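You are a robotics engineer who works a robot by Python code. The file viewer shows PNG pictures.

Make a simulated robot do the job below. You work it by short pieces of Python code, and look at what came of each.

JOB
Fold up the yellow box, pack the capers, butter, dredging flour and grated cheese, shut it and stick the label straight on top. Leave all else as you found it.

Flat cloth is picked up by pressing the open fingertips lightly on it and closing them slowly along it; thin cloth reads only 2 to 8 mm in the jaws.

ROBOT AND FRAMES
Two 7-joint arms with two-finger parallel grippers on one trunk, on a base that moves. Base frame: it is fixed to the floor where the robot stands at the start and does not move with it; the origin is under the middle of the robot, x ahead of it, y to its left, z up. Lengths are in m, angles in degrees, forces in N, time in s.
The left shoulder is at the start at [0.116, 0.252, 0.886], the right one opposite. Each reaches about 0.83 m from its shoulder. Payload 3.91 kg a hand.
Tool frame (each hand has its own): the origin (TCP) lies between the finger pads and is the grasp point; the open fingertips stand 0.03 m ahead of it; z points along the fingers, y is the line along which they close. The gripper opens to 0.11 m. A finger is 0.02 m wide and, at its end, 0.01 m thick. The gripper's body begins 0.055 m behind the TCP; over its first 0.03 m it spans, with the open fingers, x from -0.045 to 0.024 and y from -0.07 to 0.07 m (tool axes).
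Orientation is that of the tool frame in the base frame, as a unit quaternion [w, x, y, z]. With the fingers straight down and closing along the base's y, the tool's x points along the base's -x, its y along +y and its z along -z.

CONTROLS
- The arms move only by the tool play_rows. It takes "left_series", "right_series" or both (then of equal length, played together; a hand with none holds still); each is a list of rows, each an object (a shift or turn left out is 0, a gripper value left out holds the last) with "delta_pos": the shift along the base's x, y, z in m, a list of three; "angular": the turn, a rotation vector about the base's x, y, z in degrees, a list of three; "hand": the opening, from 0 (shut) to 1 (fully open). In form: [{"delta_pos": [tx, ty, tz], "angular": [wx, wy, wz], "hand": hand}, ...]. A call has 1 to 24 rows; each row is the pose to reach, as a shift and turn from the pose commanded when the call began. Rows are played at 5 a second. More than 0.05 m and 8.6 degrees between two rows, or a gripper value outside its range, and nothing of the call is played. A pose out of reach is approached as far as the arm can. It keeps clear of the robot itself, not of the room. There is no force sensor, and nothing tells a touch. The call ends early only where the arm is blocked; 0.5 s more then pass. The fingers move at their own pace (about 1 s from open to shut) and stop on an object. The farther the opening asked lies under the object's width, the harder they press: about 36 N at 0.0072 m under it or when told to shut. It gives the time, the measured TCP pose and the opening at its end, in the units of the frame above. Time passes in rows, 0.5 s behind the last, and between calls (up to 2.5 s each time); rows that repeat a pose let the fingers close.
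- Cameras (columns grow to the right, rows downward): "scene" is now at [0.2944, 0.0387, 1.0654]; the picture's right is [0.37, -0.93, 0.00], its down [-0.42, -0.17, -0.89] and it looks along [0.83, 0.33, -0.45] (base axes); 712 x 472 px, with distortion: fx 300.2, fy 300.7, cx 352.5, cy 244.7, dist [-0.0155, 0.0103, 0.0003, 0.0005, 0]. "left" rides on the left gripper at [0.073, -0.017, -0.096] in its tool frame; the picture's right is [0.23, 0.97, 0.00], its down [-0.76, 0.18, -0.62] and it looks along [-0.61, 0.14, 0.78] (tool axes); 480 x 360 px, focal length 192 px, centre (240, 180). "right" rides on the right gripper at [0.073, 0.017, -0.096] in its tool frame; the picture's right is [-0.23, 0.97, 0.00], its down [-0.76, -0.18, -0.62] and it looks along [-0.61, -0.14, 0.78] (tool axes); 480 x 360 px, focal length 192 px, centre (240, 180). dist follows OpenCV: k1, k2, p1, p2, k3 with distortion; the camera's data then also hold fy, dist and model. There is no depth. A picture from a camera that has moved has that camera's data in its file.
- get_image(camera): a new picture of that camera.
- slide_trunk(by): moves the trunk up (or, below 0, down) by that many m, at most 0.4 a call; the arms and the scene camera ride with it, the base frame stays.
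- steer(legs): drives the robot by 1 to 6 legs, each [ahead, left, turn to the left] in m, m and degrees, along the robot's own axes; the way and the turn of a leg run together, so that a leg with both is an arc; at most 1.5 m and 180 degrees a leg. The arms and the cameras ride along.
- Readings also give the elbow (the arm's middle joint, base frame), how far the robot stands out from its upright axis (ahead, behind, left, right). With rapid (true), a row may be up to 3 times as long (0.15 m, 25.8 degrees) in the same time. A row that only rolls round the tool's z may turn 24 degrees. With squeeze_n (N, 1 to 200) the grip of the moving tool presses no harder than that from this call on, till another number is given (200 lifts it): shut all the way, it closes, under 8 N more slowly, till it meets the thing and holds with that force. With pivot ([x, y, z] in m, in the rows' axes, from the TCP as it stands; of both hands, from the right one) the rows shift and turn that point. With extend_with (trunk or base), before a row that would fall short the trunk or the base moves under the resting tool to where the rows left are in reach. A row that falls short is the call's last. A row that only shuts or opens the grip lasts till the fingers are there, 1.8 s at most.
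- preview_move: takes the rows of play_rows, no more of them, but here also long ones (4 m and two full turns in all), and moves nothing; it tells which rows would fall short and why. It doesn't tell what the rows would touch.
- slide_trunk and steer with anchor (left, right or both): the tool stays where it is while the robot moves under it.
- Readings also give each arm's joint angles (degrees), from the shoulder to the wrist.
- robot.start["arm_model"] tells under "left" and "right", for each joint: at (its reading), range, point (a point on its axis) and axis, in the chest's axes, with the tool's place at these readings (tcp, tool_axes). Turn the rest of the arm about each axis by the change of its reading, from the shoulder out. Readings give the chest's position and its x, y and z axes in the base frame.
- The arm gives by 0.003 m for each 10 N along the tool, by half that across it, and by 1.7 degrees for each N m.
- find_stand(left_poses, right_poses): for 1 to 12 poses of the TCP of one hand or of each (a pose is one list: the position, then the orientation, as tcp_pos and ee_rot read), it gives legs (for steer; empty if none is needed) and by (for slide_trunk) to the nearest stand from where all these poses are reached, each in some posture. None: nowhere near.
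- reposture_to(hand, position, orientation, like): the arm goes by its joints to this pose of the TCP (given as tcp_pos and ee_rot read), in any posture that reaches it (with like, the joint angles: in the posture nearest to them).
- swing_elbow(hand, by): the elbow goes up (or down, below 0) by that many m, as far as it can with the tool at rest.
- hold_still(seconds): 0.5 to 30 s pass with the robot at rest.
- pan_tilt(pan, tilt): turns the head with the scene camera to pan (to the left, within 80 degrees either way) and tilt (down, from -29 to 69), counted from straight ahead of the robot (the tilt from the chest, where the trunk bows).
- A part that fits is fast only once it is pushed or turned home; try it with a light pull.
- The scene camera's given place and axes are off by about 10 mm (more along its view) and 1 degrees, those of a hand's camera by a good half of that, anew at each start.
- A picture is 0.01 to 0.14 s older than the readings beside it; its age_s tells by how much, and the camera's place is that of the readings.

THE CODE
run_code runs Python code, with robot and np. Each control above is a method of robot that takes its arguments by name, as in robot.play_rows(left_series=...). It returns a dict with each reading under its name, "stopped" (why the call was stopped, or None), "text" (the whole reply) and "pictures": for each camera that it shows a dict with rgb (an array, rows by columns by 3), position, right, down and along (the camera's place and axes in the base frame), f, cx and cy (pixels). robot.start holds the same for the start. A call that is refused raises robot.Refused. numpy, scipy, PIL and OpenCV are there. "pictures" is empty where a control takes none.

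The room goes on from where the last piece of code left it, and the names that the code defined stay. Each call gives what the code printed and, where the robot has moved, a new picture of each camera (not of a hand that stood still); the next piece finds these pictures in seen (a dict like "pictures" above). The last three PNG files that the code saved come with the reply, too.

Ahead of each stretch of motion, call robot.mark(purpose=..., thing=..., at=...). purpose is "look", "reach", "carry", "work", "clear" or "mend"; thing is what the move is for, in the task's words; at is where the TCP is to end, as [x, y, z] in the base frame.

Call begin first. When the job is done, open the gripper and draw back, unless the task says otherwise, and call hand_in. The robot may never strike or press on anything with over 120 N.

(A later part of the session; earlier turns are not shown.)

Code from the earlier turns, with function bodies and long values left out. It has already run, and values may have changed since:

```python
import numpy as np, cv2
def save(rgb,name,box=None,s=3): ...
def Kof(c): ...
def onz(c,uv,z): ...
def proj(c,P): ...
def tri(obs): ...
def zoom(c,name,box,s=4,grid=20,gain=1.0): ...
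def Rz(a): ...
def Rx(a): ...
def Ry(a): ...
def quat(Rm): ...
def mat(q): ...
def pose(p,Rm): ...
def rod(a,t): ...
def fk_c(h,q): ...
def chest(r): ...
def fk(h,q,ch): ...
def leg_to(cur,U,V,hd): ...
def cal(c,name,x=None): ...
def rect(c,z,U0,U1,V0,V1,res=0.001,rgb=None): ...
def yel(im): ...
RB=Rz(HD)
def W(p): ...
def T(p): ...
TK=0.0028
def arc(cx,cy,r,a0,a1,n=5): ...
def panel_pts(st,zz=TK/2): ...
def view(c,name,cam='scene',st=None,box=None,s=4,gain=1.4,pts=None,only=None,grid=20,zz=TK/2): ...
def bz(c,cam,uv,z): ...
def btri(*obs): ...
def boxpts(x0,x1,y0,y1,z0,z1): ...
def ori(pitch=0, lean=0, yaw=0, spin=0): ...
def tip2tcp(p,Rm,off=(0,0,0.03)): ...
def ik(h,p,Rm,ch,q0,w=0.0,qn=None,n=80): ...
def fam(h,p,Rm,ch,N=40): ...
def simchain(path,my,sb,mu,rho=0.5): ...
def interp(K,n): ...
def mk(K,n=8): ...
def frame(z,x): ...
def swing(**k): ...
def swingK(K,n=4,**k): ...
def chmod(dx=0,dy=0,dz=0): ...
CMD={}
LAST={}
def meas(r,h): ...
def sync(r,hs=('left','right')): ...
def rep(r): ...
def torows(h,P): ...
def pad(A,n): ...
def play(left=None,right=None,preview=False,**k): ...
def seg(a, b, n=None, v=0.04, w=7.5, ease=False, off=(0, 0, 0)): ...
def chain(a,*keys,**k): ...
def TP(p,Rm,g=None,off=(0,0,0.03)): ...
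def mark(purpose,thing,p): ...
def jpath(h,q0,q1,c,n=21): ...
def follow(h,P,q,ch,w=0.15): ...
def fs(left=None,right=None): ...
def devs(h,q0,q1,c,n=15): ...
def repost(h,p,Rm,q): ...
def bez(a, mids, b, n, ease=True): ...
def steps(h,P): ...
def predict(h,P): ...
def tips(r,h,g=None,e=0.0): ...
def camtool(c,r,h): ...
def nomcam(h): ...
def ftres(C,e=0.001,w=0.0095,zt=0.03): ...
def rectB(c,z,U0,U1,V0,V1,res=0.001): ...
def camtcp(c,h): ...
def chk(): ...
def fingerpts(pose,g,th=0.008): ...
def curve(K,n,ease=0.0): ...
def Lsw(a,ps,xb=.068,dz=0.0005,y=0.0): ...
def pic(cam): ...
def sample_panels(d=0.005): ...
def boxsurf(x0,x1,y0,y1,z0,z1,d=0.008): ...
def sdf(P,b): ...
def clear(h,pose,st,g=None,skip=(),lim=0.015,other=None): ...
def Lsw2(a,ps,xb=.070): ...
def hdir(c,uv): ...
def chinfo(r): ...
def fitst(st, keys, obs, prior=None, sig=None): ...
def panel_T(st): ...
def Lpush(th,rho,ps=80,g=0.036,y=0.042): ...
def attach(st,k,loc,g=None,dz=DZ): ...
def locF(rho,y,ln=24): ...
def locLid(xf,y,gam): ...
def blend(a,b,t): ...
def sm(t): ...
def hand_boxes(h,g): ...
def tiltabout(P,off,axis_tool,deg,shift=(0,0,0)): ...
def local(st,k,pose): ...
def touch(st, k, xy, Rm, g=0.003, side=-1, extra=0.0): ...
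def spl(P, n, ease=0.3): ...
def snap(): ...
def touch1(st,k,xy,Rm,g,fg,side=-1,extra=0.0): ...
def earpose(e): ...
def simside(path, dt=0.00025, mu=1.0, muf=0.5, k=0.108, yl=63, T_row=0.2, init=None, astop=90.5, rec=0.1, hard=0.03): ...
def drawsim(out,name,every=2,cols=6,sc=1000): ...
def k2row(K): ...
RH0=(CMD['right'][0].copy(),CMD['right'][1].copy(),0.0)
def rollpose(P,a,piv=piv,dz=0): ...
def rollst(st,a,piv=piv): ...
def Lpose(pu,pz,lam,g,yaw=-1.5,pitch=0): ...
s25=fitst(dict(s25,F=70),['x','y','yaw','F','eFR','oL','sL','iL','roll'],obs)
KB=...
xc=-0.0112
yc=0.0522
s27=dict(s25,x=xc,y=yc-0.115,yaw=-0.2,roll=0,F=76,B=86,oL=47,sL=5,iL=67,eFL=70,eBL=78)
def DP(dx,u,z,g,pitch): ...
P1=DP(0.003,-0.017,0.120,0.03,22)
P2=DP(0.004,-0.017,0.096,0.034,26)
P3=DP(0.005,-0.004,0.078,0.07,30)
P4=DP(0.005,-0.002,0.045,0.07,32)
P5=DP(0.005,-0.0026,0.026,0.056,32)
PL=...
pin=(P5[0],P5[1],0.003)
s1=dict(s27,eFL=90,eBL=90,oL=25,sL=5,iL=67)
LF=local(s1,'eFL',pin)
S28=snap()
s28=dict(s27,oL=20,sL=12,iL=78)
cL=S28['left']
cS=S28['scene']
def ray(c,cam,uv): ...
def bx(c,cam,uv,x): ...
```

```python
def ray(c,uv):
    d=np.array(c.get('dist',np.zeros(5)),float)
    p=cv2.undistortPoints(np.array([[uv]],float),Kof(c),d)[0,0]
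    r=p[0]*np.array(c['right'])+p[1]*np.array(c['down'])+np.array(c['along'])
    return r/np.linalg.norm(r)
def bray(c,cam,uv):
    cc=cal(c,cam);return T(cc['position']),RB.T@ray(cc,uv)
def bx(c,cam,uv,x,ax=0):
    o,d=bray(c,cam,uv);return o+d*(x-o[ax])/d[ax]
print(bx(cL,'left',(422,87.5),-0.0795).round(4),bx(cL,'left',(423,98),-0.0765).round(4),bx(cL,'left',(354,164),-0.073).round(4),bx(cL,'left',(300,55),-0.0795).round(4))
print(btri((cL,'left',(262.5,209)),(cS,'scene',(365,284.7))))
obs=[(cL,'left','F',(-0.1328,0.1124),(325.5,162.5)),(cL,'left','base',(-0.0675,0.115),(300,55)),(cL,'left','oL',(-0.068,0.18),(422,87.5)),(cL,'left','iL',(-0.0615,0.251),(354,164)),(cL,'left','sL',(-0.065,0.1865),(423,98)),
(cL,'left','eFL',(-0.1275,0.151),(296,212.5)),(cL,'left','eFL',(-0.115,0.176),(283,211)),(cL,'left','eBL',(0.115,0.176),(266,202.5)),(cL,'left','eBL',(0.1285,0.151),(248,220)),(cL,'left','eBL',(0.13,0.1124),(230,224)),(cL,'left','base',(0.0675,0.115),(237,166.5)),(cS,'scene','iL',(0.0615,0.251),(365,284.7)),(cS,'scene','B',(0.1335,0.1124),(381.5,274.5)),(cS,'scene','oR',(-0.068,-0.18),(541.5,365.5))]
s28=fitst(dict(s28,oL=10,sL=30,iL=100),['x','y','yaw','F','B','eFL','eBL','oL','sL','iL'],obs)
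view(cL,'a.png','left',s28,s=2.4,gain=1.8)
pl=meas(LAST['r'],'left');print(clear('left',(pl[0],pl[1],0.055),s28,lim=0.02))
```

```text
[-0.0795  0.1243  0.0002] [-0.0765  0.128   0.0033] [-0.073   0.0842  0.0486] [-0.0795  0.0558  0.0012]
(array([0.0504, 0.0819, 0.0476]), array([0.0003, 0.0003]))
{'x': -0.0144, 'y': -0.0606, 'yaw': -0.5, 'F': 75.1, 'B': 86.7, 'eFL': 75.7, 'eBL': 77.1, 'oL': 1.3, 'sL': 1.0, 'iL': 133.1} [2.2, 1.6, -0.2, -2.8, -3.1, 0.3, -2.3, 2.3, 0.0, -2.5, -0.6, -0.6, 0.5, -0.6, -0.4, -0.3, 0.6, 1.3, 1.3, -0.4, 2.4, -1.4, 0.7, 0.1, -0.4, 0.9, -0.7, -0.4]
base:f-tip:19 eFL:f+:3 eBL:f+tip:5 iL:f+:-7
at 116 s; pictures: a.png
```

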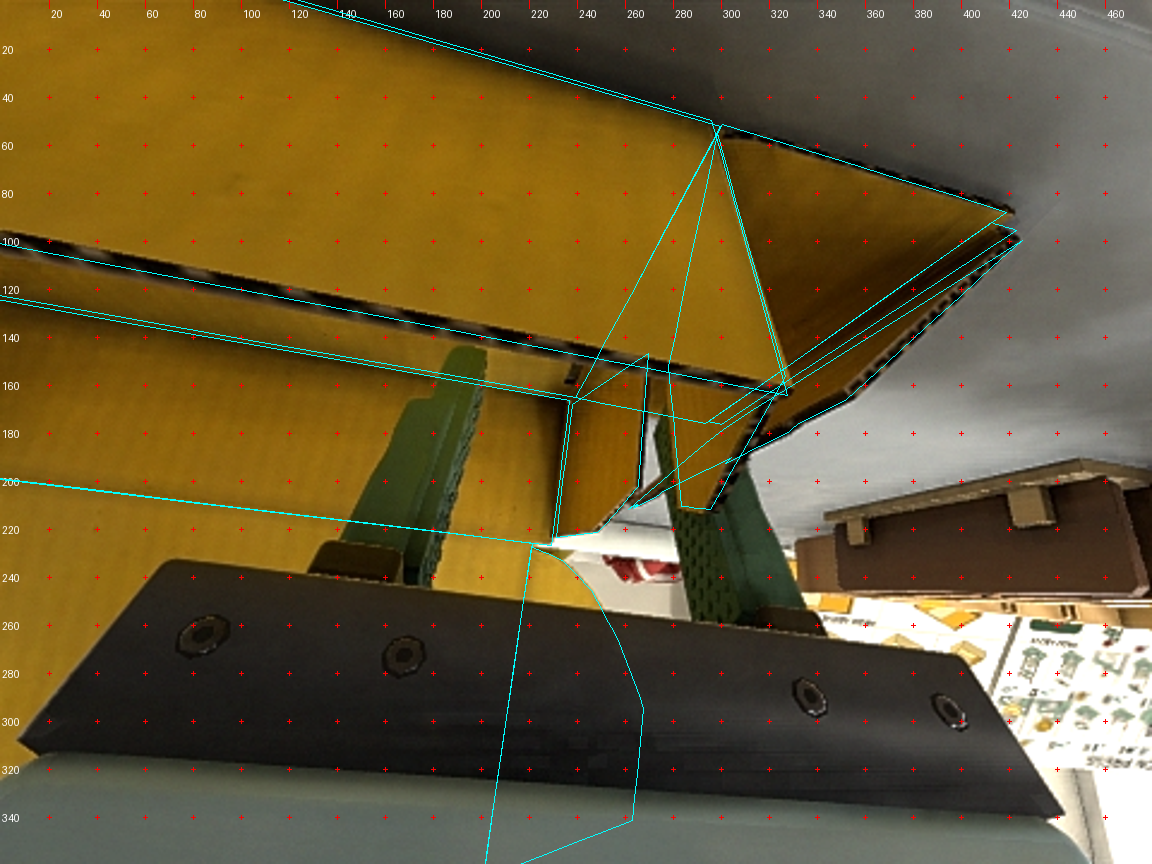

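```python
mark('mend','yellow box: left ears',CMD['left'][0])
r=play(left=[(CMD['left'][0],CMD['left'][1],0.0)],squeeze_n=14)
S29=snap()
s29=dict(s28,x=-0.013,y=-0.062,eFL=90,eBL=90,oL=18,sL=5,iL=95)
view(S29['scene'],'a.png','scene',s29,box=(280,160,600,400),s=3.6,gain=1.4)
view(S29['left'],'b.png','left',None,s=2.4,gain=2.0)
```

```text
t 118.9 stopped None
  left tcp [-0.0233  0.0506  0.0486] tip [-0.0075  0.0507  0.0231] err mm [-1.2  1.  -2.8] deg [0.2 0.  0.1] gap 0.0024 
     q [77.0, 4.9, -93.3, 99.7, 25.8, -92.3, 93.6] elbow [-0.13  0.36  0.23]
  right tcp [ 0.0054 -0.1748  0.0358] tip [ 0.0132 -0.1749  0.0068] err mm [ 3.8 -1.5  2.5] deg [ 0.   0.4 -0.7] gap 0.0023 
     q [90.2, 58.1, -101.5, 114.6, -126.7, 63.8, -110.2] elbow [-0.2  -0.42  0.33]
at 119 s; pictures: scene, left, a.png, b.png
```

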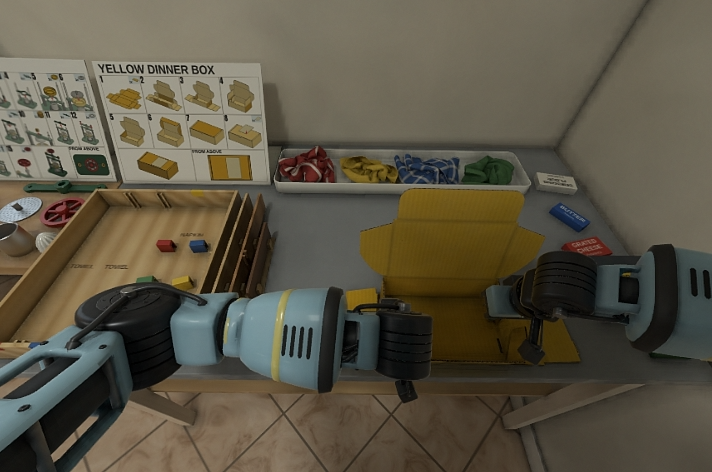

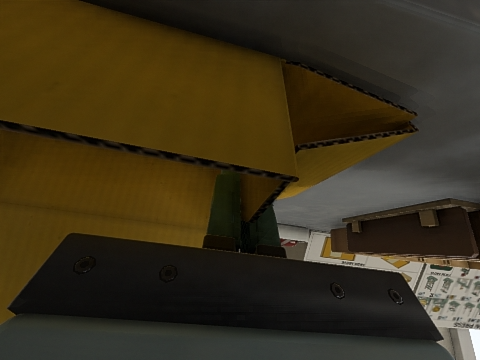

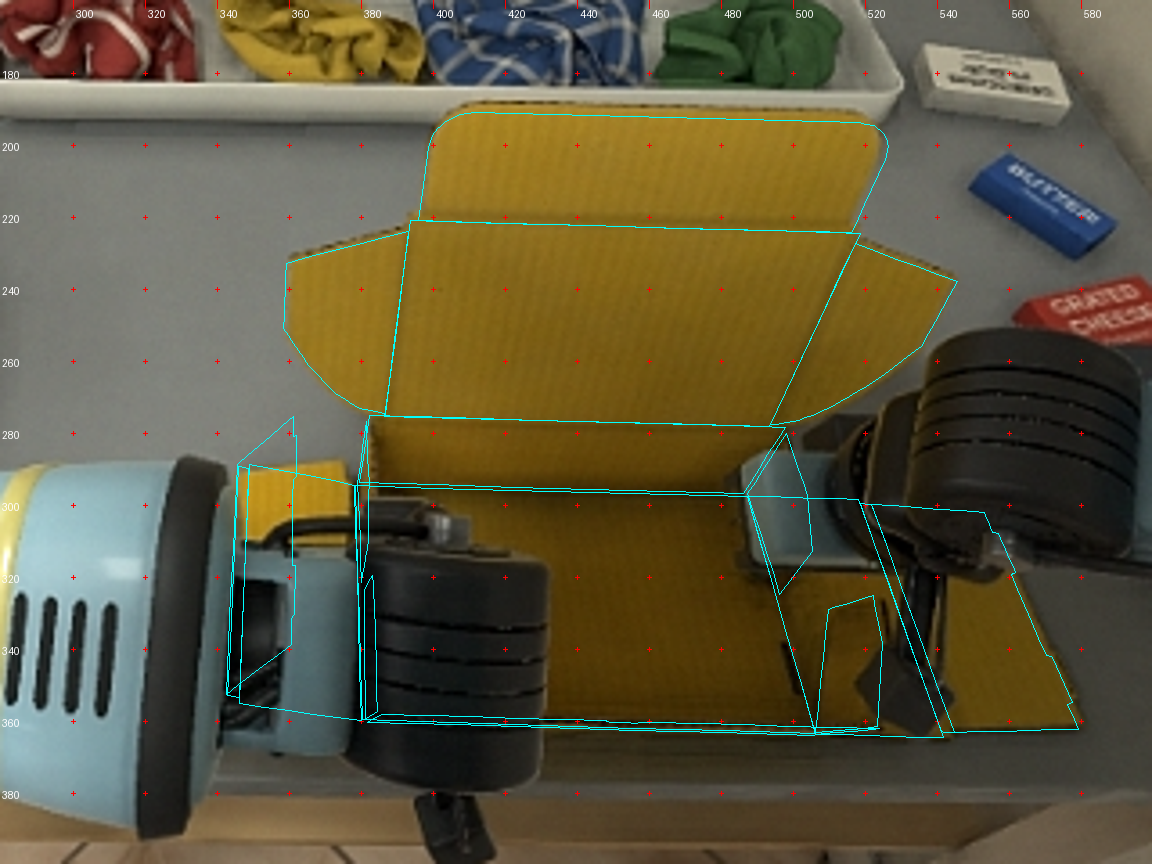

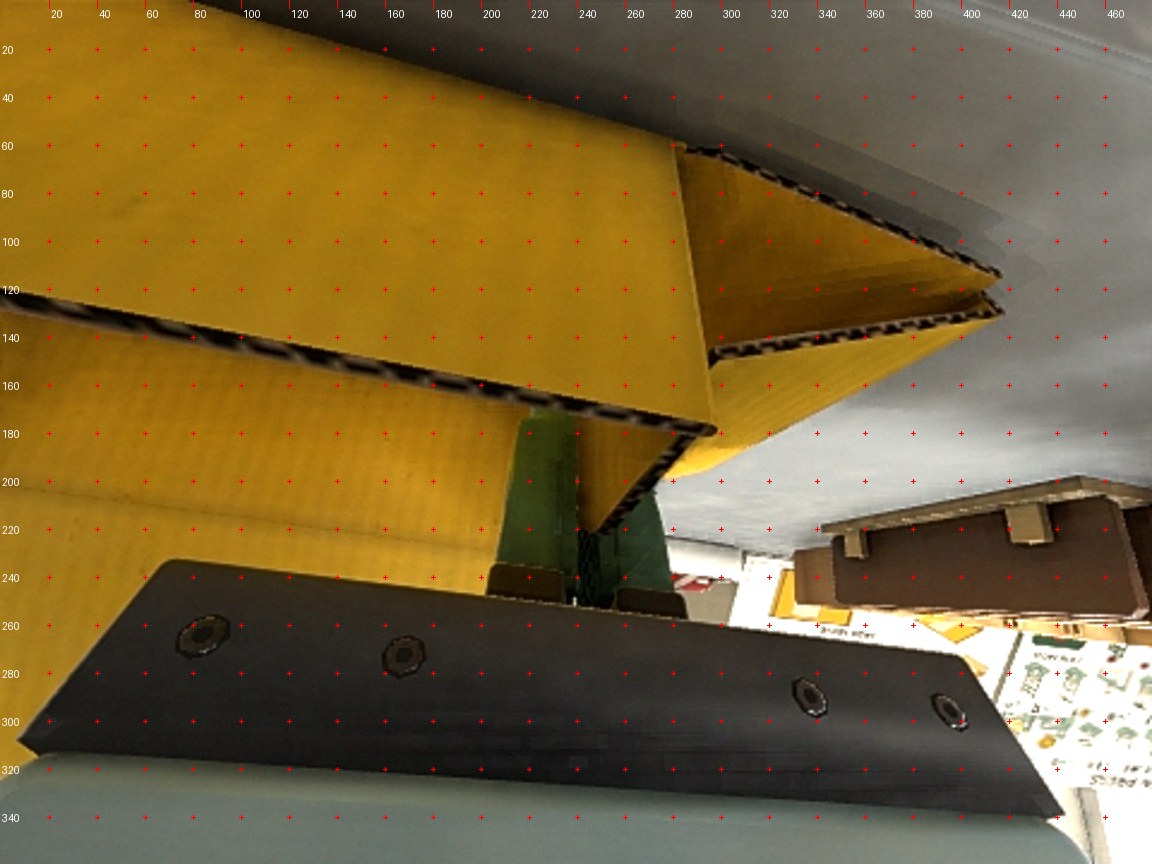

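```python
s1=dict(s29,x=-0.0125,y=-0.0625,yaw=-0.3,F=76,B=86)
LF=local(s1,'eFL',(CMD['left'][0],CMD['left'][1]))
PL=[attach(dict(s1,F=F),'eFL',LF)[:2] for F in (76,78,82,86,89,90)]
for p in PL: print((p[0]+p[1]@[0,0,.03]).round(4))
predict('left',PL)
def Rpose(pu,pz,lam,g,YR,XR,yaw=0,pitch=0):
    Rm=ori(pitch,-lam,yaw,0)
    return TP([XR,YR-pu,pz],Rm,g,off=(0,g/2,0.03))
KA=[(0.115,0.014,26,0.002),(0.110,0.028,26,0.002),(0.102,0.046,27,0.002),(0.089,0.064,29,0.002),(0.073,0.080,31,0.008),(0.054,0.091,33,0.021),(0.033,0.098,35,0.036),(0.011,0.100,37,0.050),(-0.010,0.098,38,0.060),(-0.026,0.091,38,0.064),(-0.037,0.080,36,0.062),(-0.043,0.068,32,0.058)]
for yb in (-0.01,0.02,0.05):
    YR=yb-0.115
    P=[Rpose(0.149,0.11,20,0.002,YR,-0.0125),Rpose(0.149,0.07,26,0.002,YR,-0.0125),Rpose(0.12,0.0085,26,0.002,YR,-0.0125)]+[Rpose(*k,YR,-0.0125) for k in KA+KB]
    P=seg(RH0,P[0],8)+P
    predict('right',P)
```

```text
[-0.0062  0.0496  0.026 ]
[-0.0055  0.0496  0.0234]
[-0.0043  0.0496  0.0182]
[-0.0035  0.0496  0.0129]
[-0.0031  0.0496  0.009 ]
[-0.003   0.0496  0.0076]
left err 0.0 margin [ 91.  27.  54.  44. 121.  23.  79.] step 5.0 end [ 79.   4. -90.  91.  43. -87.  86.] elbow end [-0.12  0.35  0.24] y range 0.35 0.36
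right err 0.0 margin [80. 69. 48. 29. 42. 36.  7.] step 9.0 end [  87.   49.  -92.  110. -110.   77. -115.] elbow end [-0.17 -0.38  0.32] y range -0.47 -0.38
right err 0.0 margin [80. 68. 48. 29. 42. 36. 13.] step 9.0 end [  89.   45.  -95.  109. -110.   77. -111.] elbow end [-0.15 -0.36  0.32] y range -0.46 -0.36
right err 0.0 margin [79. 63. 48. 28. 42. 36. 18.] step 9.0 end [  91.   40.  -97.  108. -109.   77. -108.] elbow end [-0.13 -0.34  0.32] y range -0.46 -0.34
at 119 s; pictures: none, as the robot has not moved
```

```python
r0=(RH0[0],RH0[1],0.036)
rup=TP([-0.004,-0.195,0.108],ori(6,-12,0,0),0.02)
rmid=TP([0.005,-0.177,0.06],ori(12,-4,0,0),0.036)
PR=[(RH0[0]+[0,0,0.002],RH0[1],0.03),(RH0[0]+[0,0,0.006],RH0[1],0.036)]
PR+=spl([PR[-1],rmid,rup],5,ease=0.3)
print(steps('right',PR));predict('right',PR)
for p in PR: print((p[0]+p[1]@[0,0,.03]).round(3),clear('right',p,dict(s1,F=88,B=89,eBR=80),lim=0.012))
mark('mend','yellow box: front and back walls',PL[-1][0])
r=play(left=PL,right=PR,squeeze_n=14)
S30=snap()
s30=dict(s1,F=90,B=90,eBR=76,eFR=74,oL=3,sL=20,iL=138)
view(S30['scene'],'a.png','scene',s30,box=(280,160,600,400),s=3.6,gain=1.4)
view(S30['left'],'b.png','left',s30,s=2.4,gain=2.0)
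view(S30['right'],'c.png','right',s30,s=2.4,gain=2.0)
```

```text
(np.float64(0.023), np.float64(4.1))
right err 0.0 margin [76. 77. 47. 25. 36. 46. 41.] step 8.0 end [  94.   70.  -87.  117.  -96.   69. -131.] elbow end [-0.25 -0.45  0.37] y range -0.45 -0.42
[ 0.01  -0.173  0.006] base:f+tip:1 eFR:f-:6 eBR:f-:-0 oR:f-tip:1 table:f-tip:4
[ 0.01  -0.173  0.01 ] base:f+tip:5 eFR:f-:7 eBR:f-:3 oR:f-tip:5 table:f-tip:8
[ 0.008 -0.174  0.028] eFR:f-:11 eBR:f-:3
[ 0.006 -0.176  0.05 ] eBR:f-tip:6
[ 0.003 -0.18   0.072] 
[-0.    -0.187  0.092] 
[-0.004 -0.195  0.108] 
t 120.8 stopped None
  left tcp [-0.0135  0.0483  0.0392] tip [-0.0041  0.0484  0.0107] err mm [-1.3 -1.3  3. ] deg [ 0.2 -0.4  0.3] gap 0.0028 
     q [77.3, 4.0, -87.8, 91.8, 40.0, -89.5, 85.3] elbow [-0.13  0.35  0.23]
  right tcp [-0.0041 -0.1992  0.138 ] tip [-0.0011 -0.193   0.1088] err mm [3.1 2.  0.8] deg [-0.   0.3 -0.2] gap 0.0207 
     q [98.7, 69.2, -92.6, 116.1, -95.0, 68.0, -130.7] elbow [-0.24 -0.45  0.38]
at 121 s; pictures: scene, right, left, a.png, b.png, c.png
```

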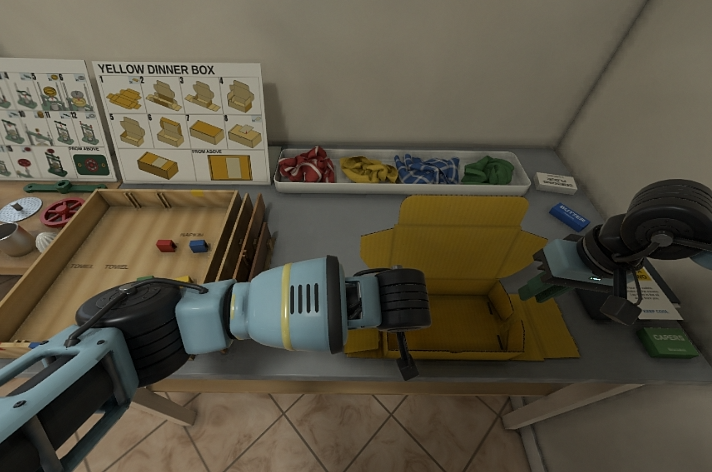

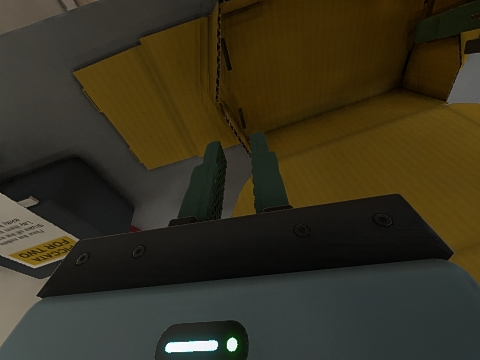

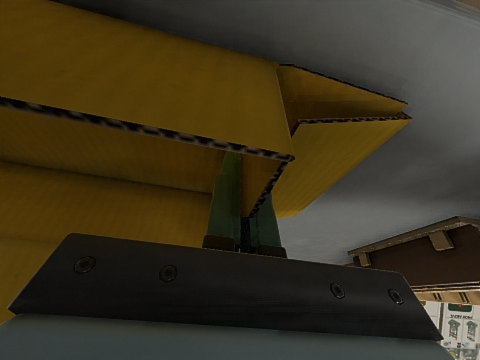

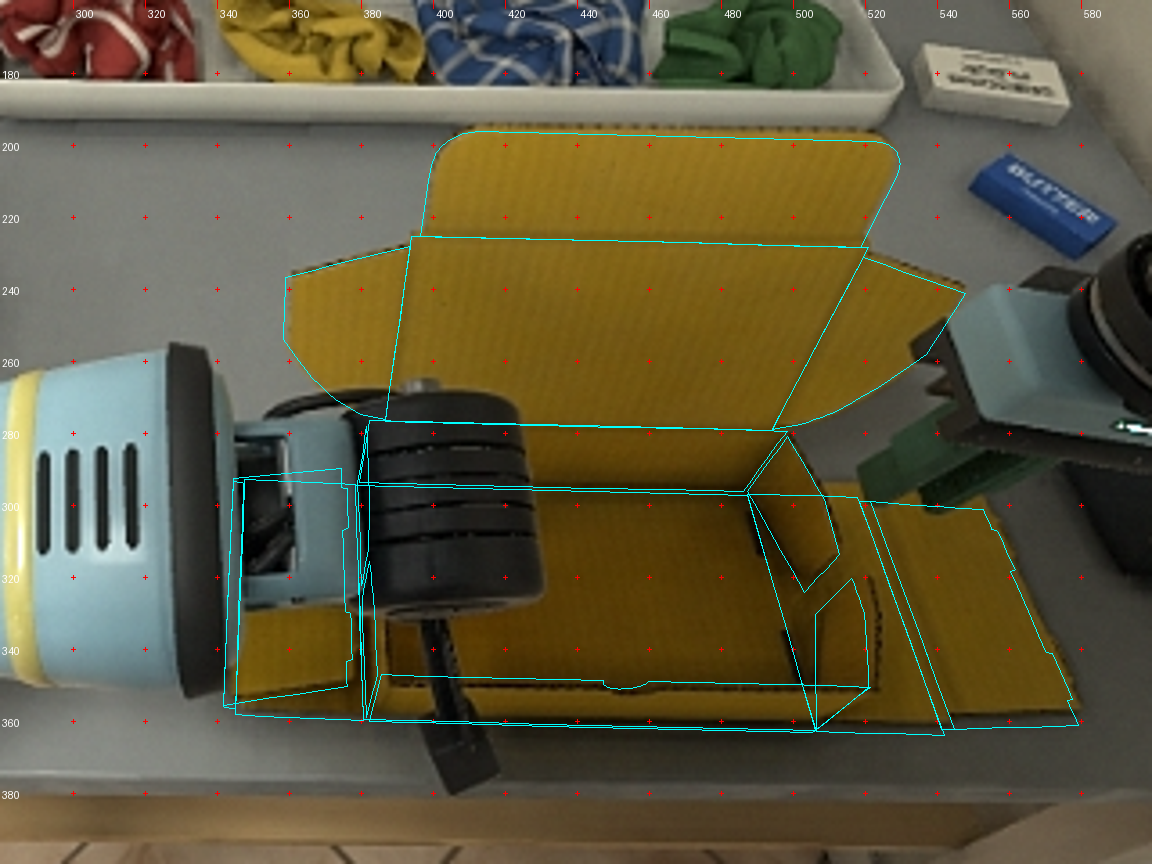

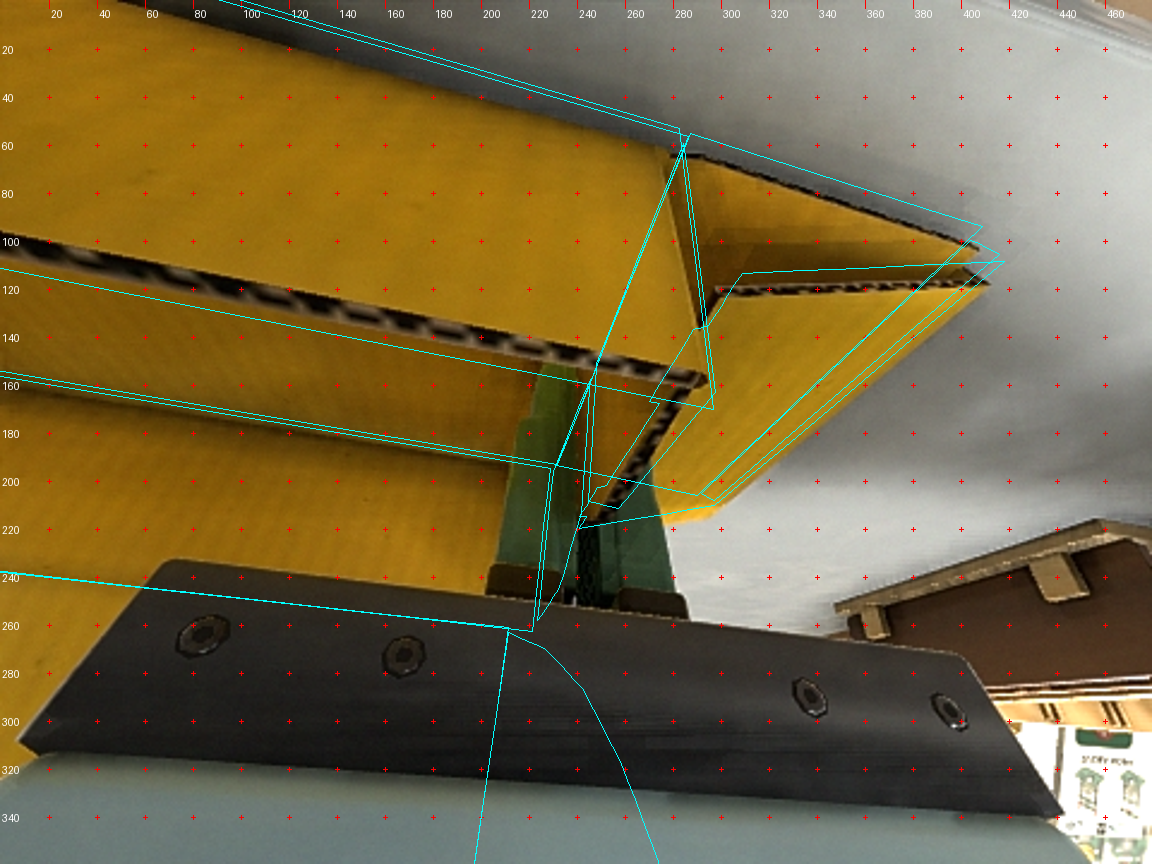

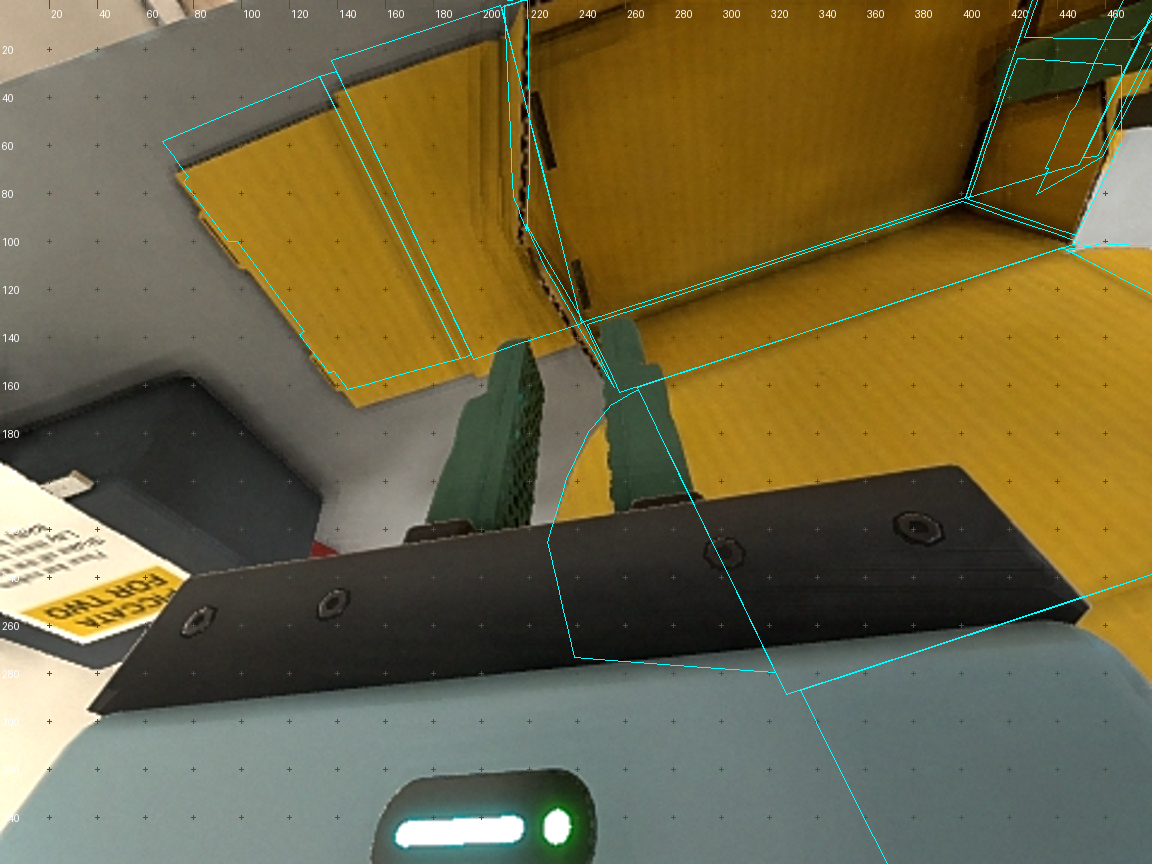

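```python
cL=S30['left'];cS=S30['scene'];cR=S30['right']
zoom(cS,'a.png',(370,270,590,370),s=5.4,gain=2.0,grid=10)
zoom(cR,'b.png',(60,0,280,180),s=5.2,gain=2.2,grid=10)
zoom(cR,'c.png',(380,0,480,120),s=8,gain=2.4,grid=10)
```

```text
at 121 s; pictures: a.png, b.png, c.png
```

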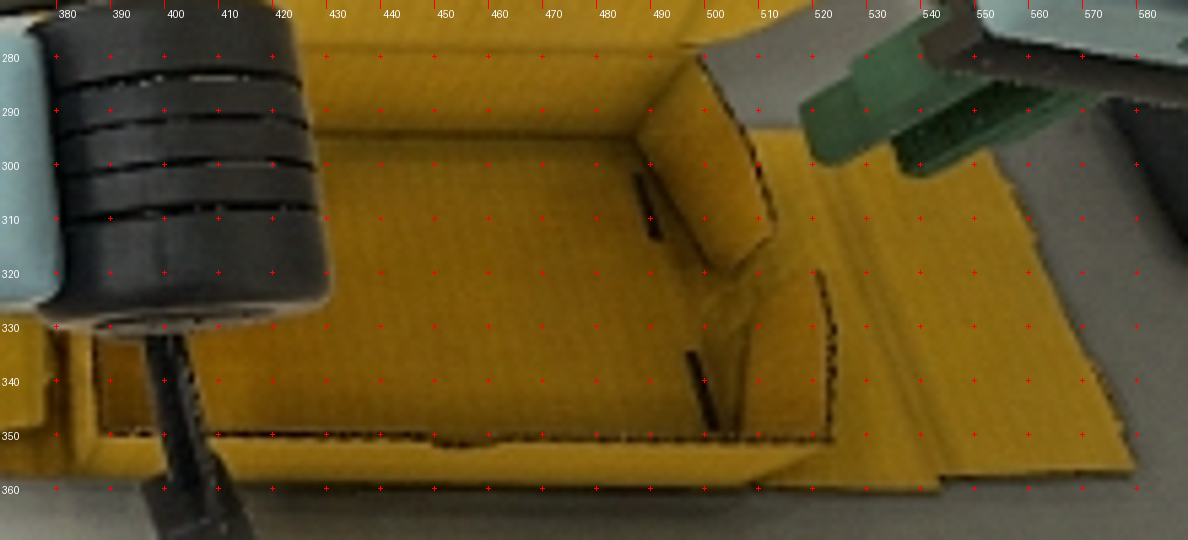

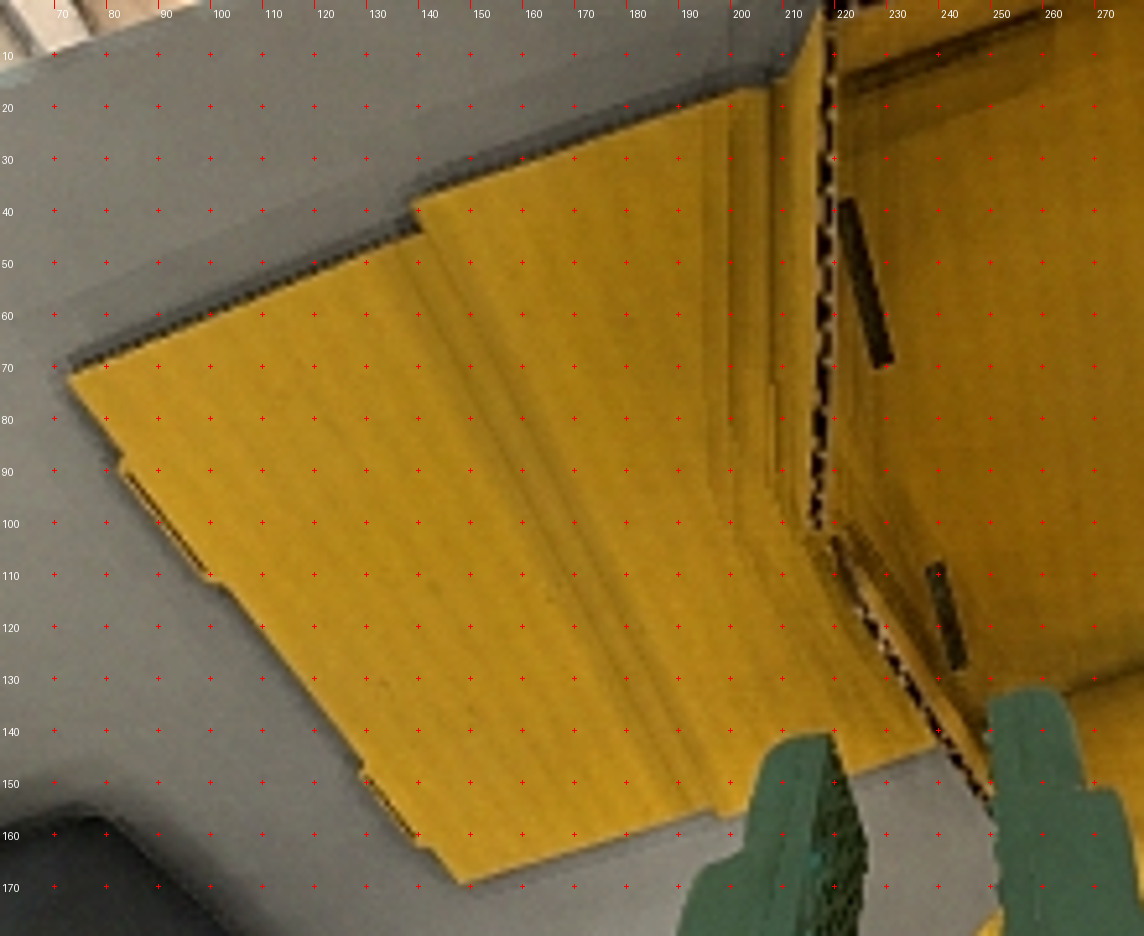

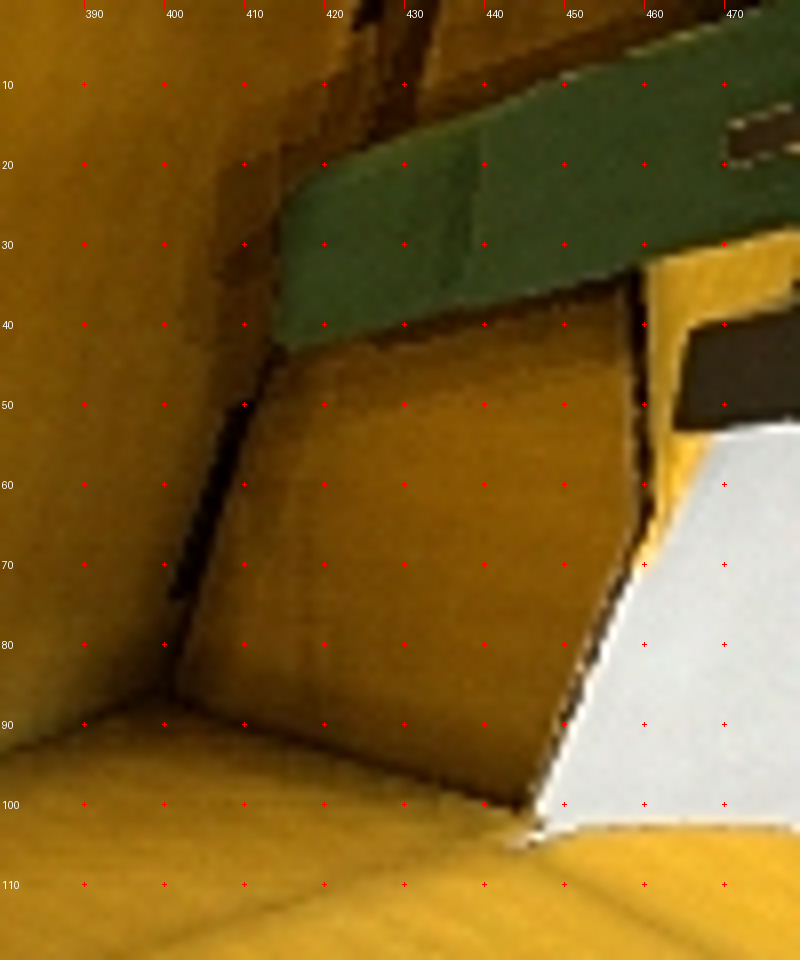

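```python
obs=[(cS,'scene','F',(-0.1328,0.1124),(387.5,349.7)),(cS,'scene','F',(-0.1328,-0.1124),(523.5,351)),(cS,'scene','oR',(-0.068,-0.18),(544,360.3)),(cS,'scene','iR',(-0.0615,-0.251),(579.5,356.5)),(cS,'scene','eFR',(-0.115,-0.176),(521.3,319.5)),(cS,'scene','B',(0.1335,-0.1124),(499,279.5)),(cS,'scene','eBR',(0.115,-0.176),(513,312.5)),(cS,'scene','base',(-0.036,-0.1098,TK),(500,342)),(cS,'scene','base',(0.036,-0.1098,TK),(489.5,308)),(cS,'scene','base',(0.0675,-0.1124,TK),(487.5,295)),
(cR,'right','oR',(-0.068,-0.18),(138.5,38)),(cR,'right','iR',(-0.0615,-0.251),(72.5,71)),(cR,'right','iR',(0.0615,-0.251),(148.5,169.3)),(cR,'right','oR',(0.068,-0.18),(198,156.8)),(cR,'right','base',(-0.036,-0.1098,TK),(226,54)),(cR,'right','base',(0.036,-0.1098,TK),(241.7,118)),(cR,'right','eFR',(-0.115,-0.176),(216.5,101)),(cR,'right','base',(0.066,0.111,TK),(400.5,87)),(cR,'right','eBL',(0.13,0.1124),(446,101)),
(cL,'left','F',(-0.1328,0.1124),(292,158)),(cL,'left','base',(-0.0675,0.115),(279,64.5)),(cL,'left','eFL',(-0.1275,0.151),(251,215))]
s30=fitst(s30,['x','y','z','yaw','roll','a','F','B','eFR','eBR'],obs)
```

```text
{'x': -0.0065, 'y': -0.0648, 'z': 0.0019, 'yaw': 0.4, 'roll': -0.2, 'a': -0.8, 'F': 84.1, 'B': 92.3, 'eFR': 71.9, 'eBR': 76.1} [-0.3, -0.7, -0.4, -0.4, -2.0, -1.2, -0.6, -0.5, -1.2, -1.5, -0.4, -2.5, -0.3, -1.1, -0.8, -0.8, -0.4, -1.3, -1.2, -1.9, 1.3, -0.8, -0.9, -0.6, -1.7, -1.0, 0.0, -1.6, -2.1, -1.2, -0.9, 0.0, -0.8, -0.4, -1.5, -1.1, 1.6, -1.4, -0.7, -0.2, -2.7, -0.1, 2.3, 1.1]
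at 121 s; pictures: none, as the robot has not moved
```

```python
tip=CMD['left'][0]+CMD['left'][1]@[0,0,.03]
cur=(CMD['left'][0],CMD['left'][1])
end=TP(tip+[0,0,-0.005],ori(9,0,0,0))[:2]
PL=[p[:2] for p in seg(cur,end,3,off=(0,0,.03))]
print(clear('left',(end[0],end[1],0.003),dict(s30,F=89,B=91),lim=0.02))
mark('mend','yellow box: front wall',PL[-1][0])
r=play(left=PL)
S31=snap()
s31=dict(s30,F=89,B=91,z=0,a=0,roll=0)
view(S31['scene'],'a.png','scene',s31,box=(330,250,600,380),s=4.4,gain=1.7,grid=10)
view(S31['left'],'b.png','left',s31,s=2.4,gain=2.0)
```

```text
base:f-tip:-2 eFL:f-tip:-0 eBL:f-tip:-0 oL:f+tip:-2 iL:f+:-7 table:f-tip:1
t 121.7 stopped None
  left tcp [-0.0104  0.0489  0.0354] tip [-0.0049  0.049   0.0059] err mm [-2.7 -0.7  3.1] deg [ 0.3 -1.6 -0. ] gap 0.0027 
     q [77.1, 2.8, -84.4, 86.2, 47.6, -89.6, 79.6] elbow [-0.13  0.35  0.23]
  right tcp [-0.0044 -0.1989  0.1379] tip [-0.0014 -0.1928  0.1087] err mm [2.8 2.3 0.7] deg [-0.1  0.3 -0.2] gap 0.0207 
     q [98.7, 69.1, -92.7, 116.1, -95.1, 68.0, -130.6] elbow [-0.24 -0.45  0.38]
at 122 s; pictures: scene, left, a.png, b.png
```

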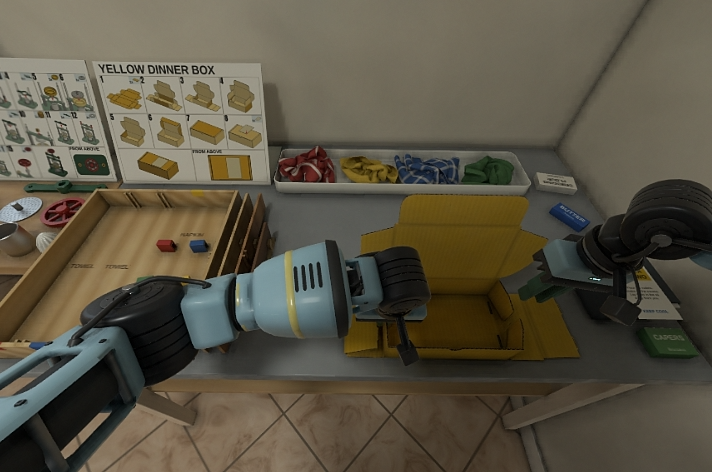

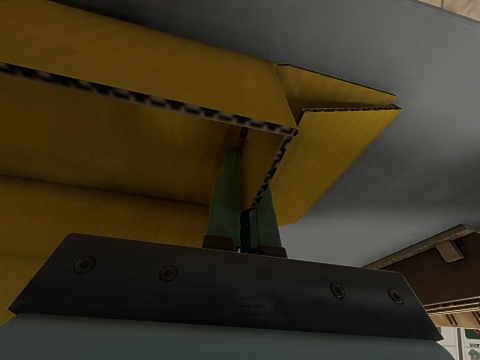

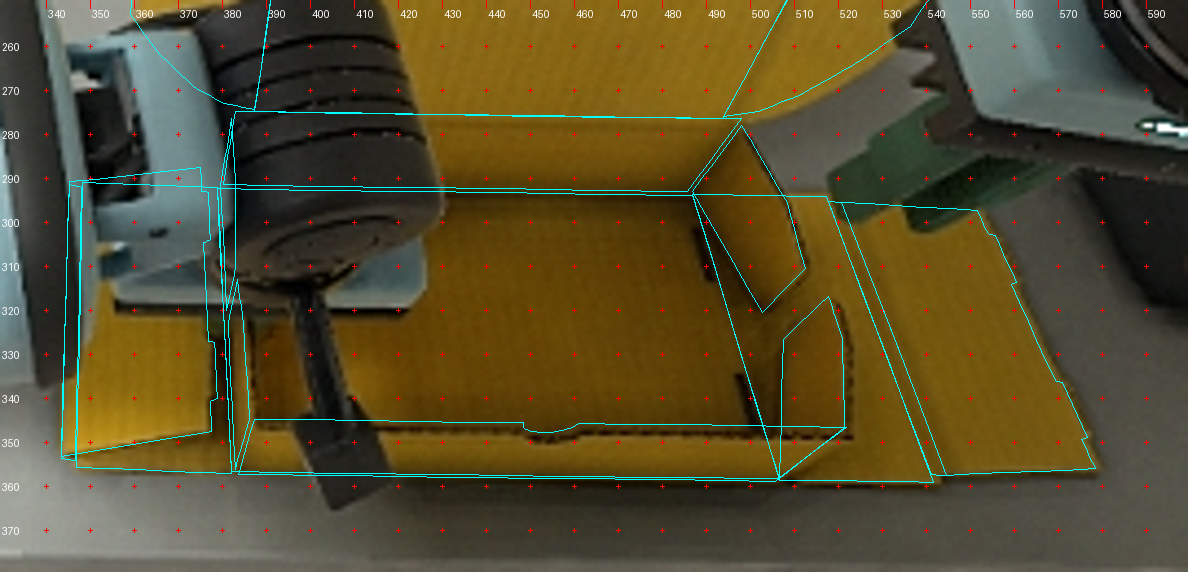

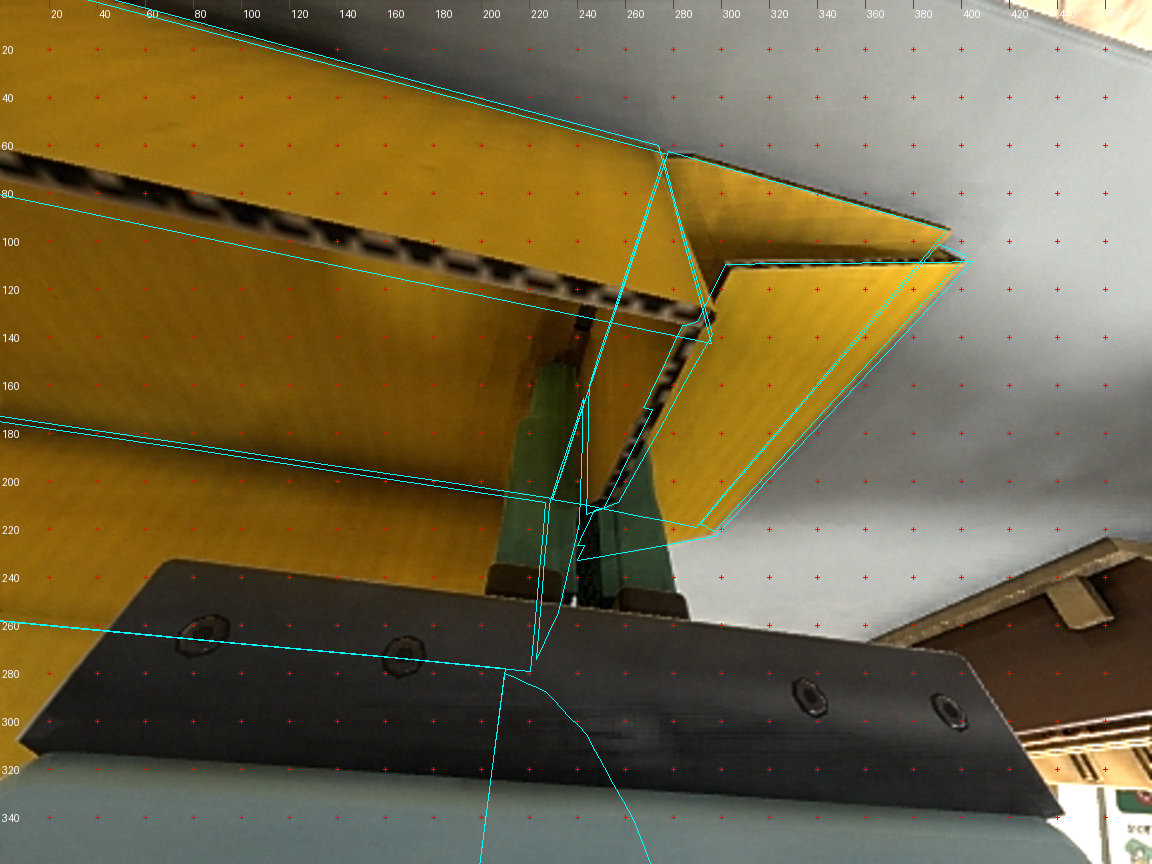

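```python
s31=dict(s31,F=86.5,B=91.5,x=-0.0063,y=-0.0645,yaw=0.4)
LH0=(CMD['left'][0].copy(),CMD['left'][1].copy())
DY=0.10
pv=np.array([0,0.125,0.002])
def Lcarry(dy,a,dz):
    Rm=Rx(-a);return (pv+Rm@(LH0[0]-pv)+[0,dy,dz],Rm@LH0[1])
def Lst(dy,a,dz,st=s31):
    c=pv+Rx(-a)@(np.array([st['x'],st['y'],0.001])-pv)+[0,dy,max(dz-0.003,0)];return dict(st,y=c[1],z=c[2]-0.001,roll=-a)
seq=[(0.002,0,0.004),(0.012,0.3,0.005),(0.032,1,0.005),(0.056,2.5,0.005),(0.078,4.5,0.005),(0.093,6.8,0.005),(0.10,8.4,0.005),(0.10,9,0.005)]
PL=[Lcarry(*s) for s in seq]
sRR=Lst(*seq[-1]);TT=panel_T(sRR);edge=TT['iR'][0]@[0,-0.251,0]+TT['iR'][1];print('edge',edge.round(4))
XR=-0.005;YR=-0.0645+DY-0.115
cur=(CMD['right'][0],CMD['right'][1],0.02)
ue=YR-edge[1];print(YR,ue)
above=Rpose(ue+0.021,0.072,26,0.002,YR,XR,0.4);under=Rpose(ue-0.009,0.0095,26,0.002,YR,XR,0.4)
w3=TP([XR,edge[1]-0.016,0.108],ori(1,-23,0.4,0),0.002)
PR=[cur]*2+spl([cur,w3],4,ease=0)+spl([w3,above,under],6,ease=0.3)
print(steps('left',PL),steps('right',PR));predict('left',PL);predict('right',PR)
for i,p in enumerate(PR):
    s=Lst(*seq[min(i,len(seq)-1)]);print(i,(p[0]+p[1]@[0,0,.03]).round(3),clear('right',p,s,lim=0.025))
print(clear('left',PL[-1]+(0.003,),sRR,lim=0.05))
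```

```text
edge [-0.0046 -0.2102  0.0709]
-0.0795 0.13072710711089275
(np.float64(0.025), np.float64(2.3)) (np.float64(0.02), np.float64(3.0))
left err 0.0 margin [ 89.  26.  59.  40. 107.  27.  92.] step 5.0 end [ 81.  25. -86. 104.  57. -77.  78.] elbow end [-0.14  0.48  0.26] y range 0.35 0.48
right err 0.0 margin [73. 73. 56. 27. 68. 47. 14.] step 5.0 end [  71.   67.  -77.   99.  -83.   58. -156.] elbow end [-0.26 -0.44  0.31] y range -0.46 -0.44
0 [-0.004 -0.195  0.108] 
1 [-0.004 -0.195  0.108] 
2 [-0.004 -0.203  0.108] 
3 [-0.004 -0.211  0.108] 
4 [-0.005 -0.218  0.108] 
5 [-0.005 -0.226  0.108] 
6 [-0.005 -0.23   0.093] 
7 [-0.005 -0.232  0.076] iR:f+tip:14
8 [-0.005 -0.23   0.057] iR:f+tip:13
9 [-0.005 -0.224  0.038] iR:f+:10
10 [-0.005 -0.213  0.022] iR:f+:8 table:f-tip:17
11 [-0.005 -0.202  0.009] iR:f+:3 table:f-tip:4
base:f+tip:1 F:cam:37 B:rail:41 lid:plug:28 tuck:plug:37 eFL:f+tip:-0 eBL:f+tip:-0 oL:f+tip:1 iL:f+:-6 dL:plug:27 table:f+tip:16
at 122 s; pictures: none, as the robot has not moved
```

```python
mark('reach','yellow box: right side wall',PR[-1][0])
r=play(left=[p+(0.0,) for p in PL],right=PR,squeeze_n=200)
S32=snap()
view(S32['scene'],'a.png','scene',sRR,box=(240,160,600,400),s=3.2,gain=1.5)
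view(S32['right'],'b.png','right',sRR,s=2.4,gain=1.8)
view(S32['left'],'c.png','left',sRR,s=2.4,gain=1.8)
```

```text
t 125.1 stopped None
  left tcp [-0.0076  0.156   0.046 ] tip [-0.0027  0.1521  0.0167] err mm [ 0.1  0.8 -2.7] deg [ 1.3 -0.4  0.2] gap 0.0026 
     q [74.9, 24.7, -79.3, 104.0, 52.0, -82.8, 74.9] elbow [-0.15  0.47  0.23]
  right tcp [ 0.0001 -0.2139  0.0397] tip [-0.0002 -0.201   0.0126] err mm [5.  1.3 3.7] deg [-0.5  0.5 -0.2] gap 0.0 
     q [87.5, 66.4, -96.1, 98.7, -77.6, 53.1, -156.0] elbow [-0.24 -0.44  0.34]
at 125 s; pictures: scene, right, left, a.png, b.png, c.png
```

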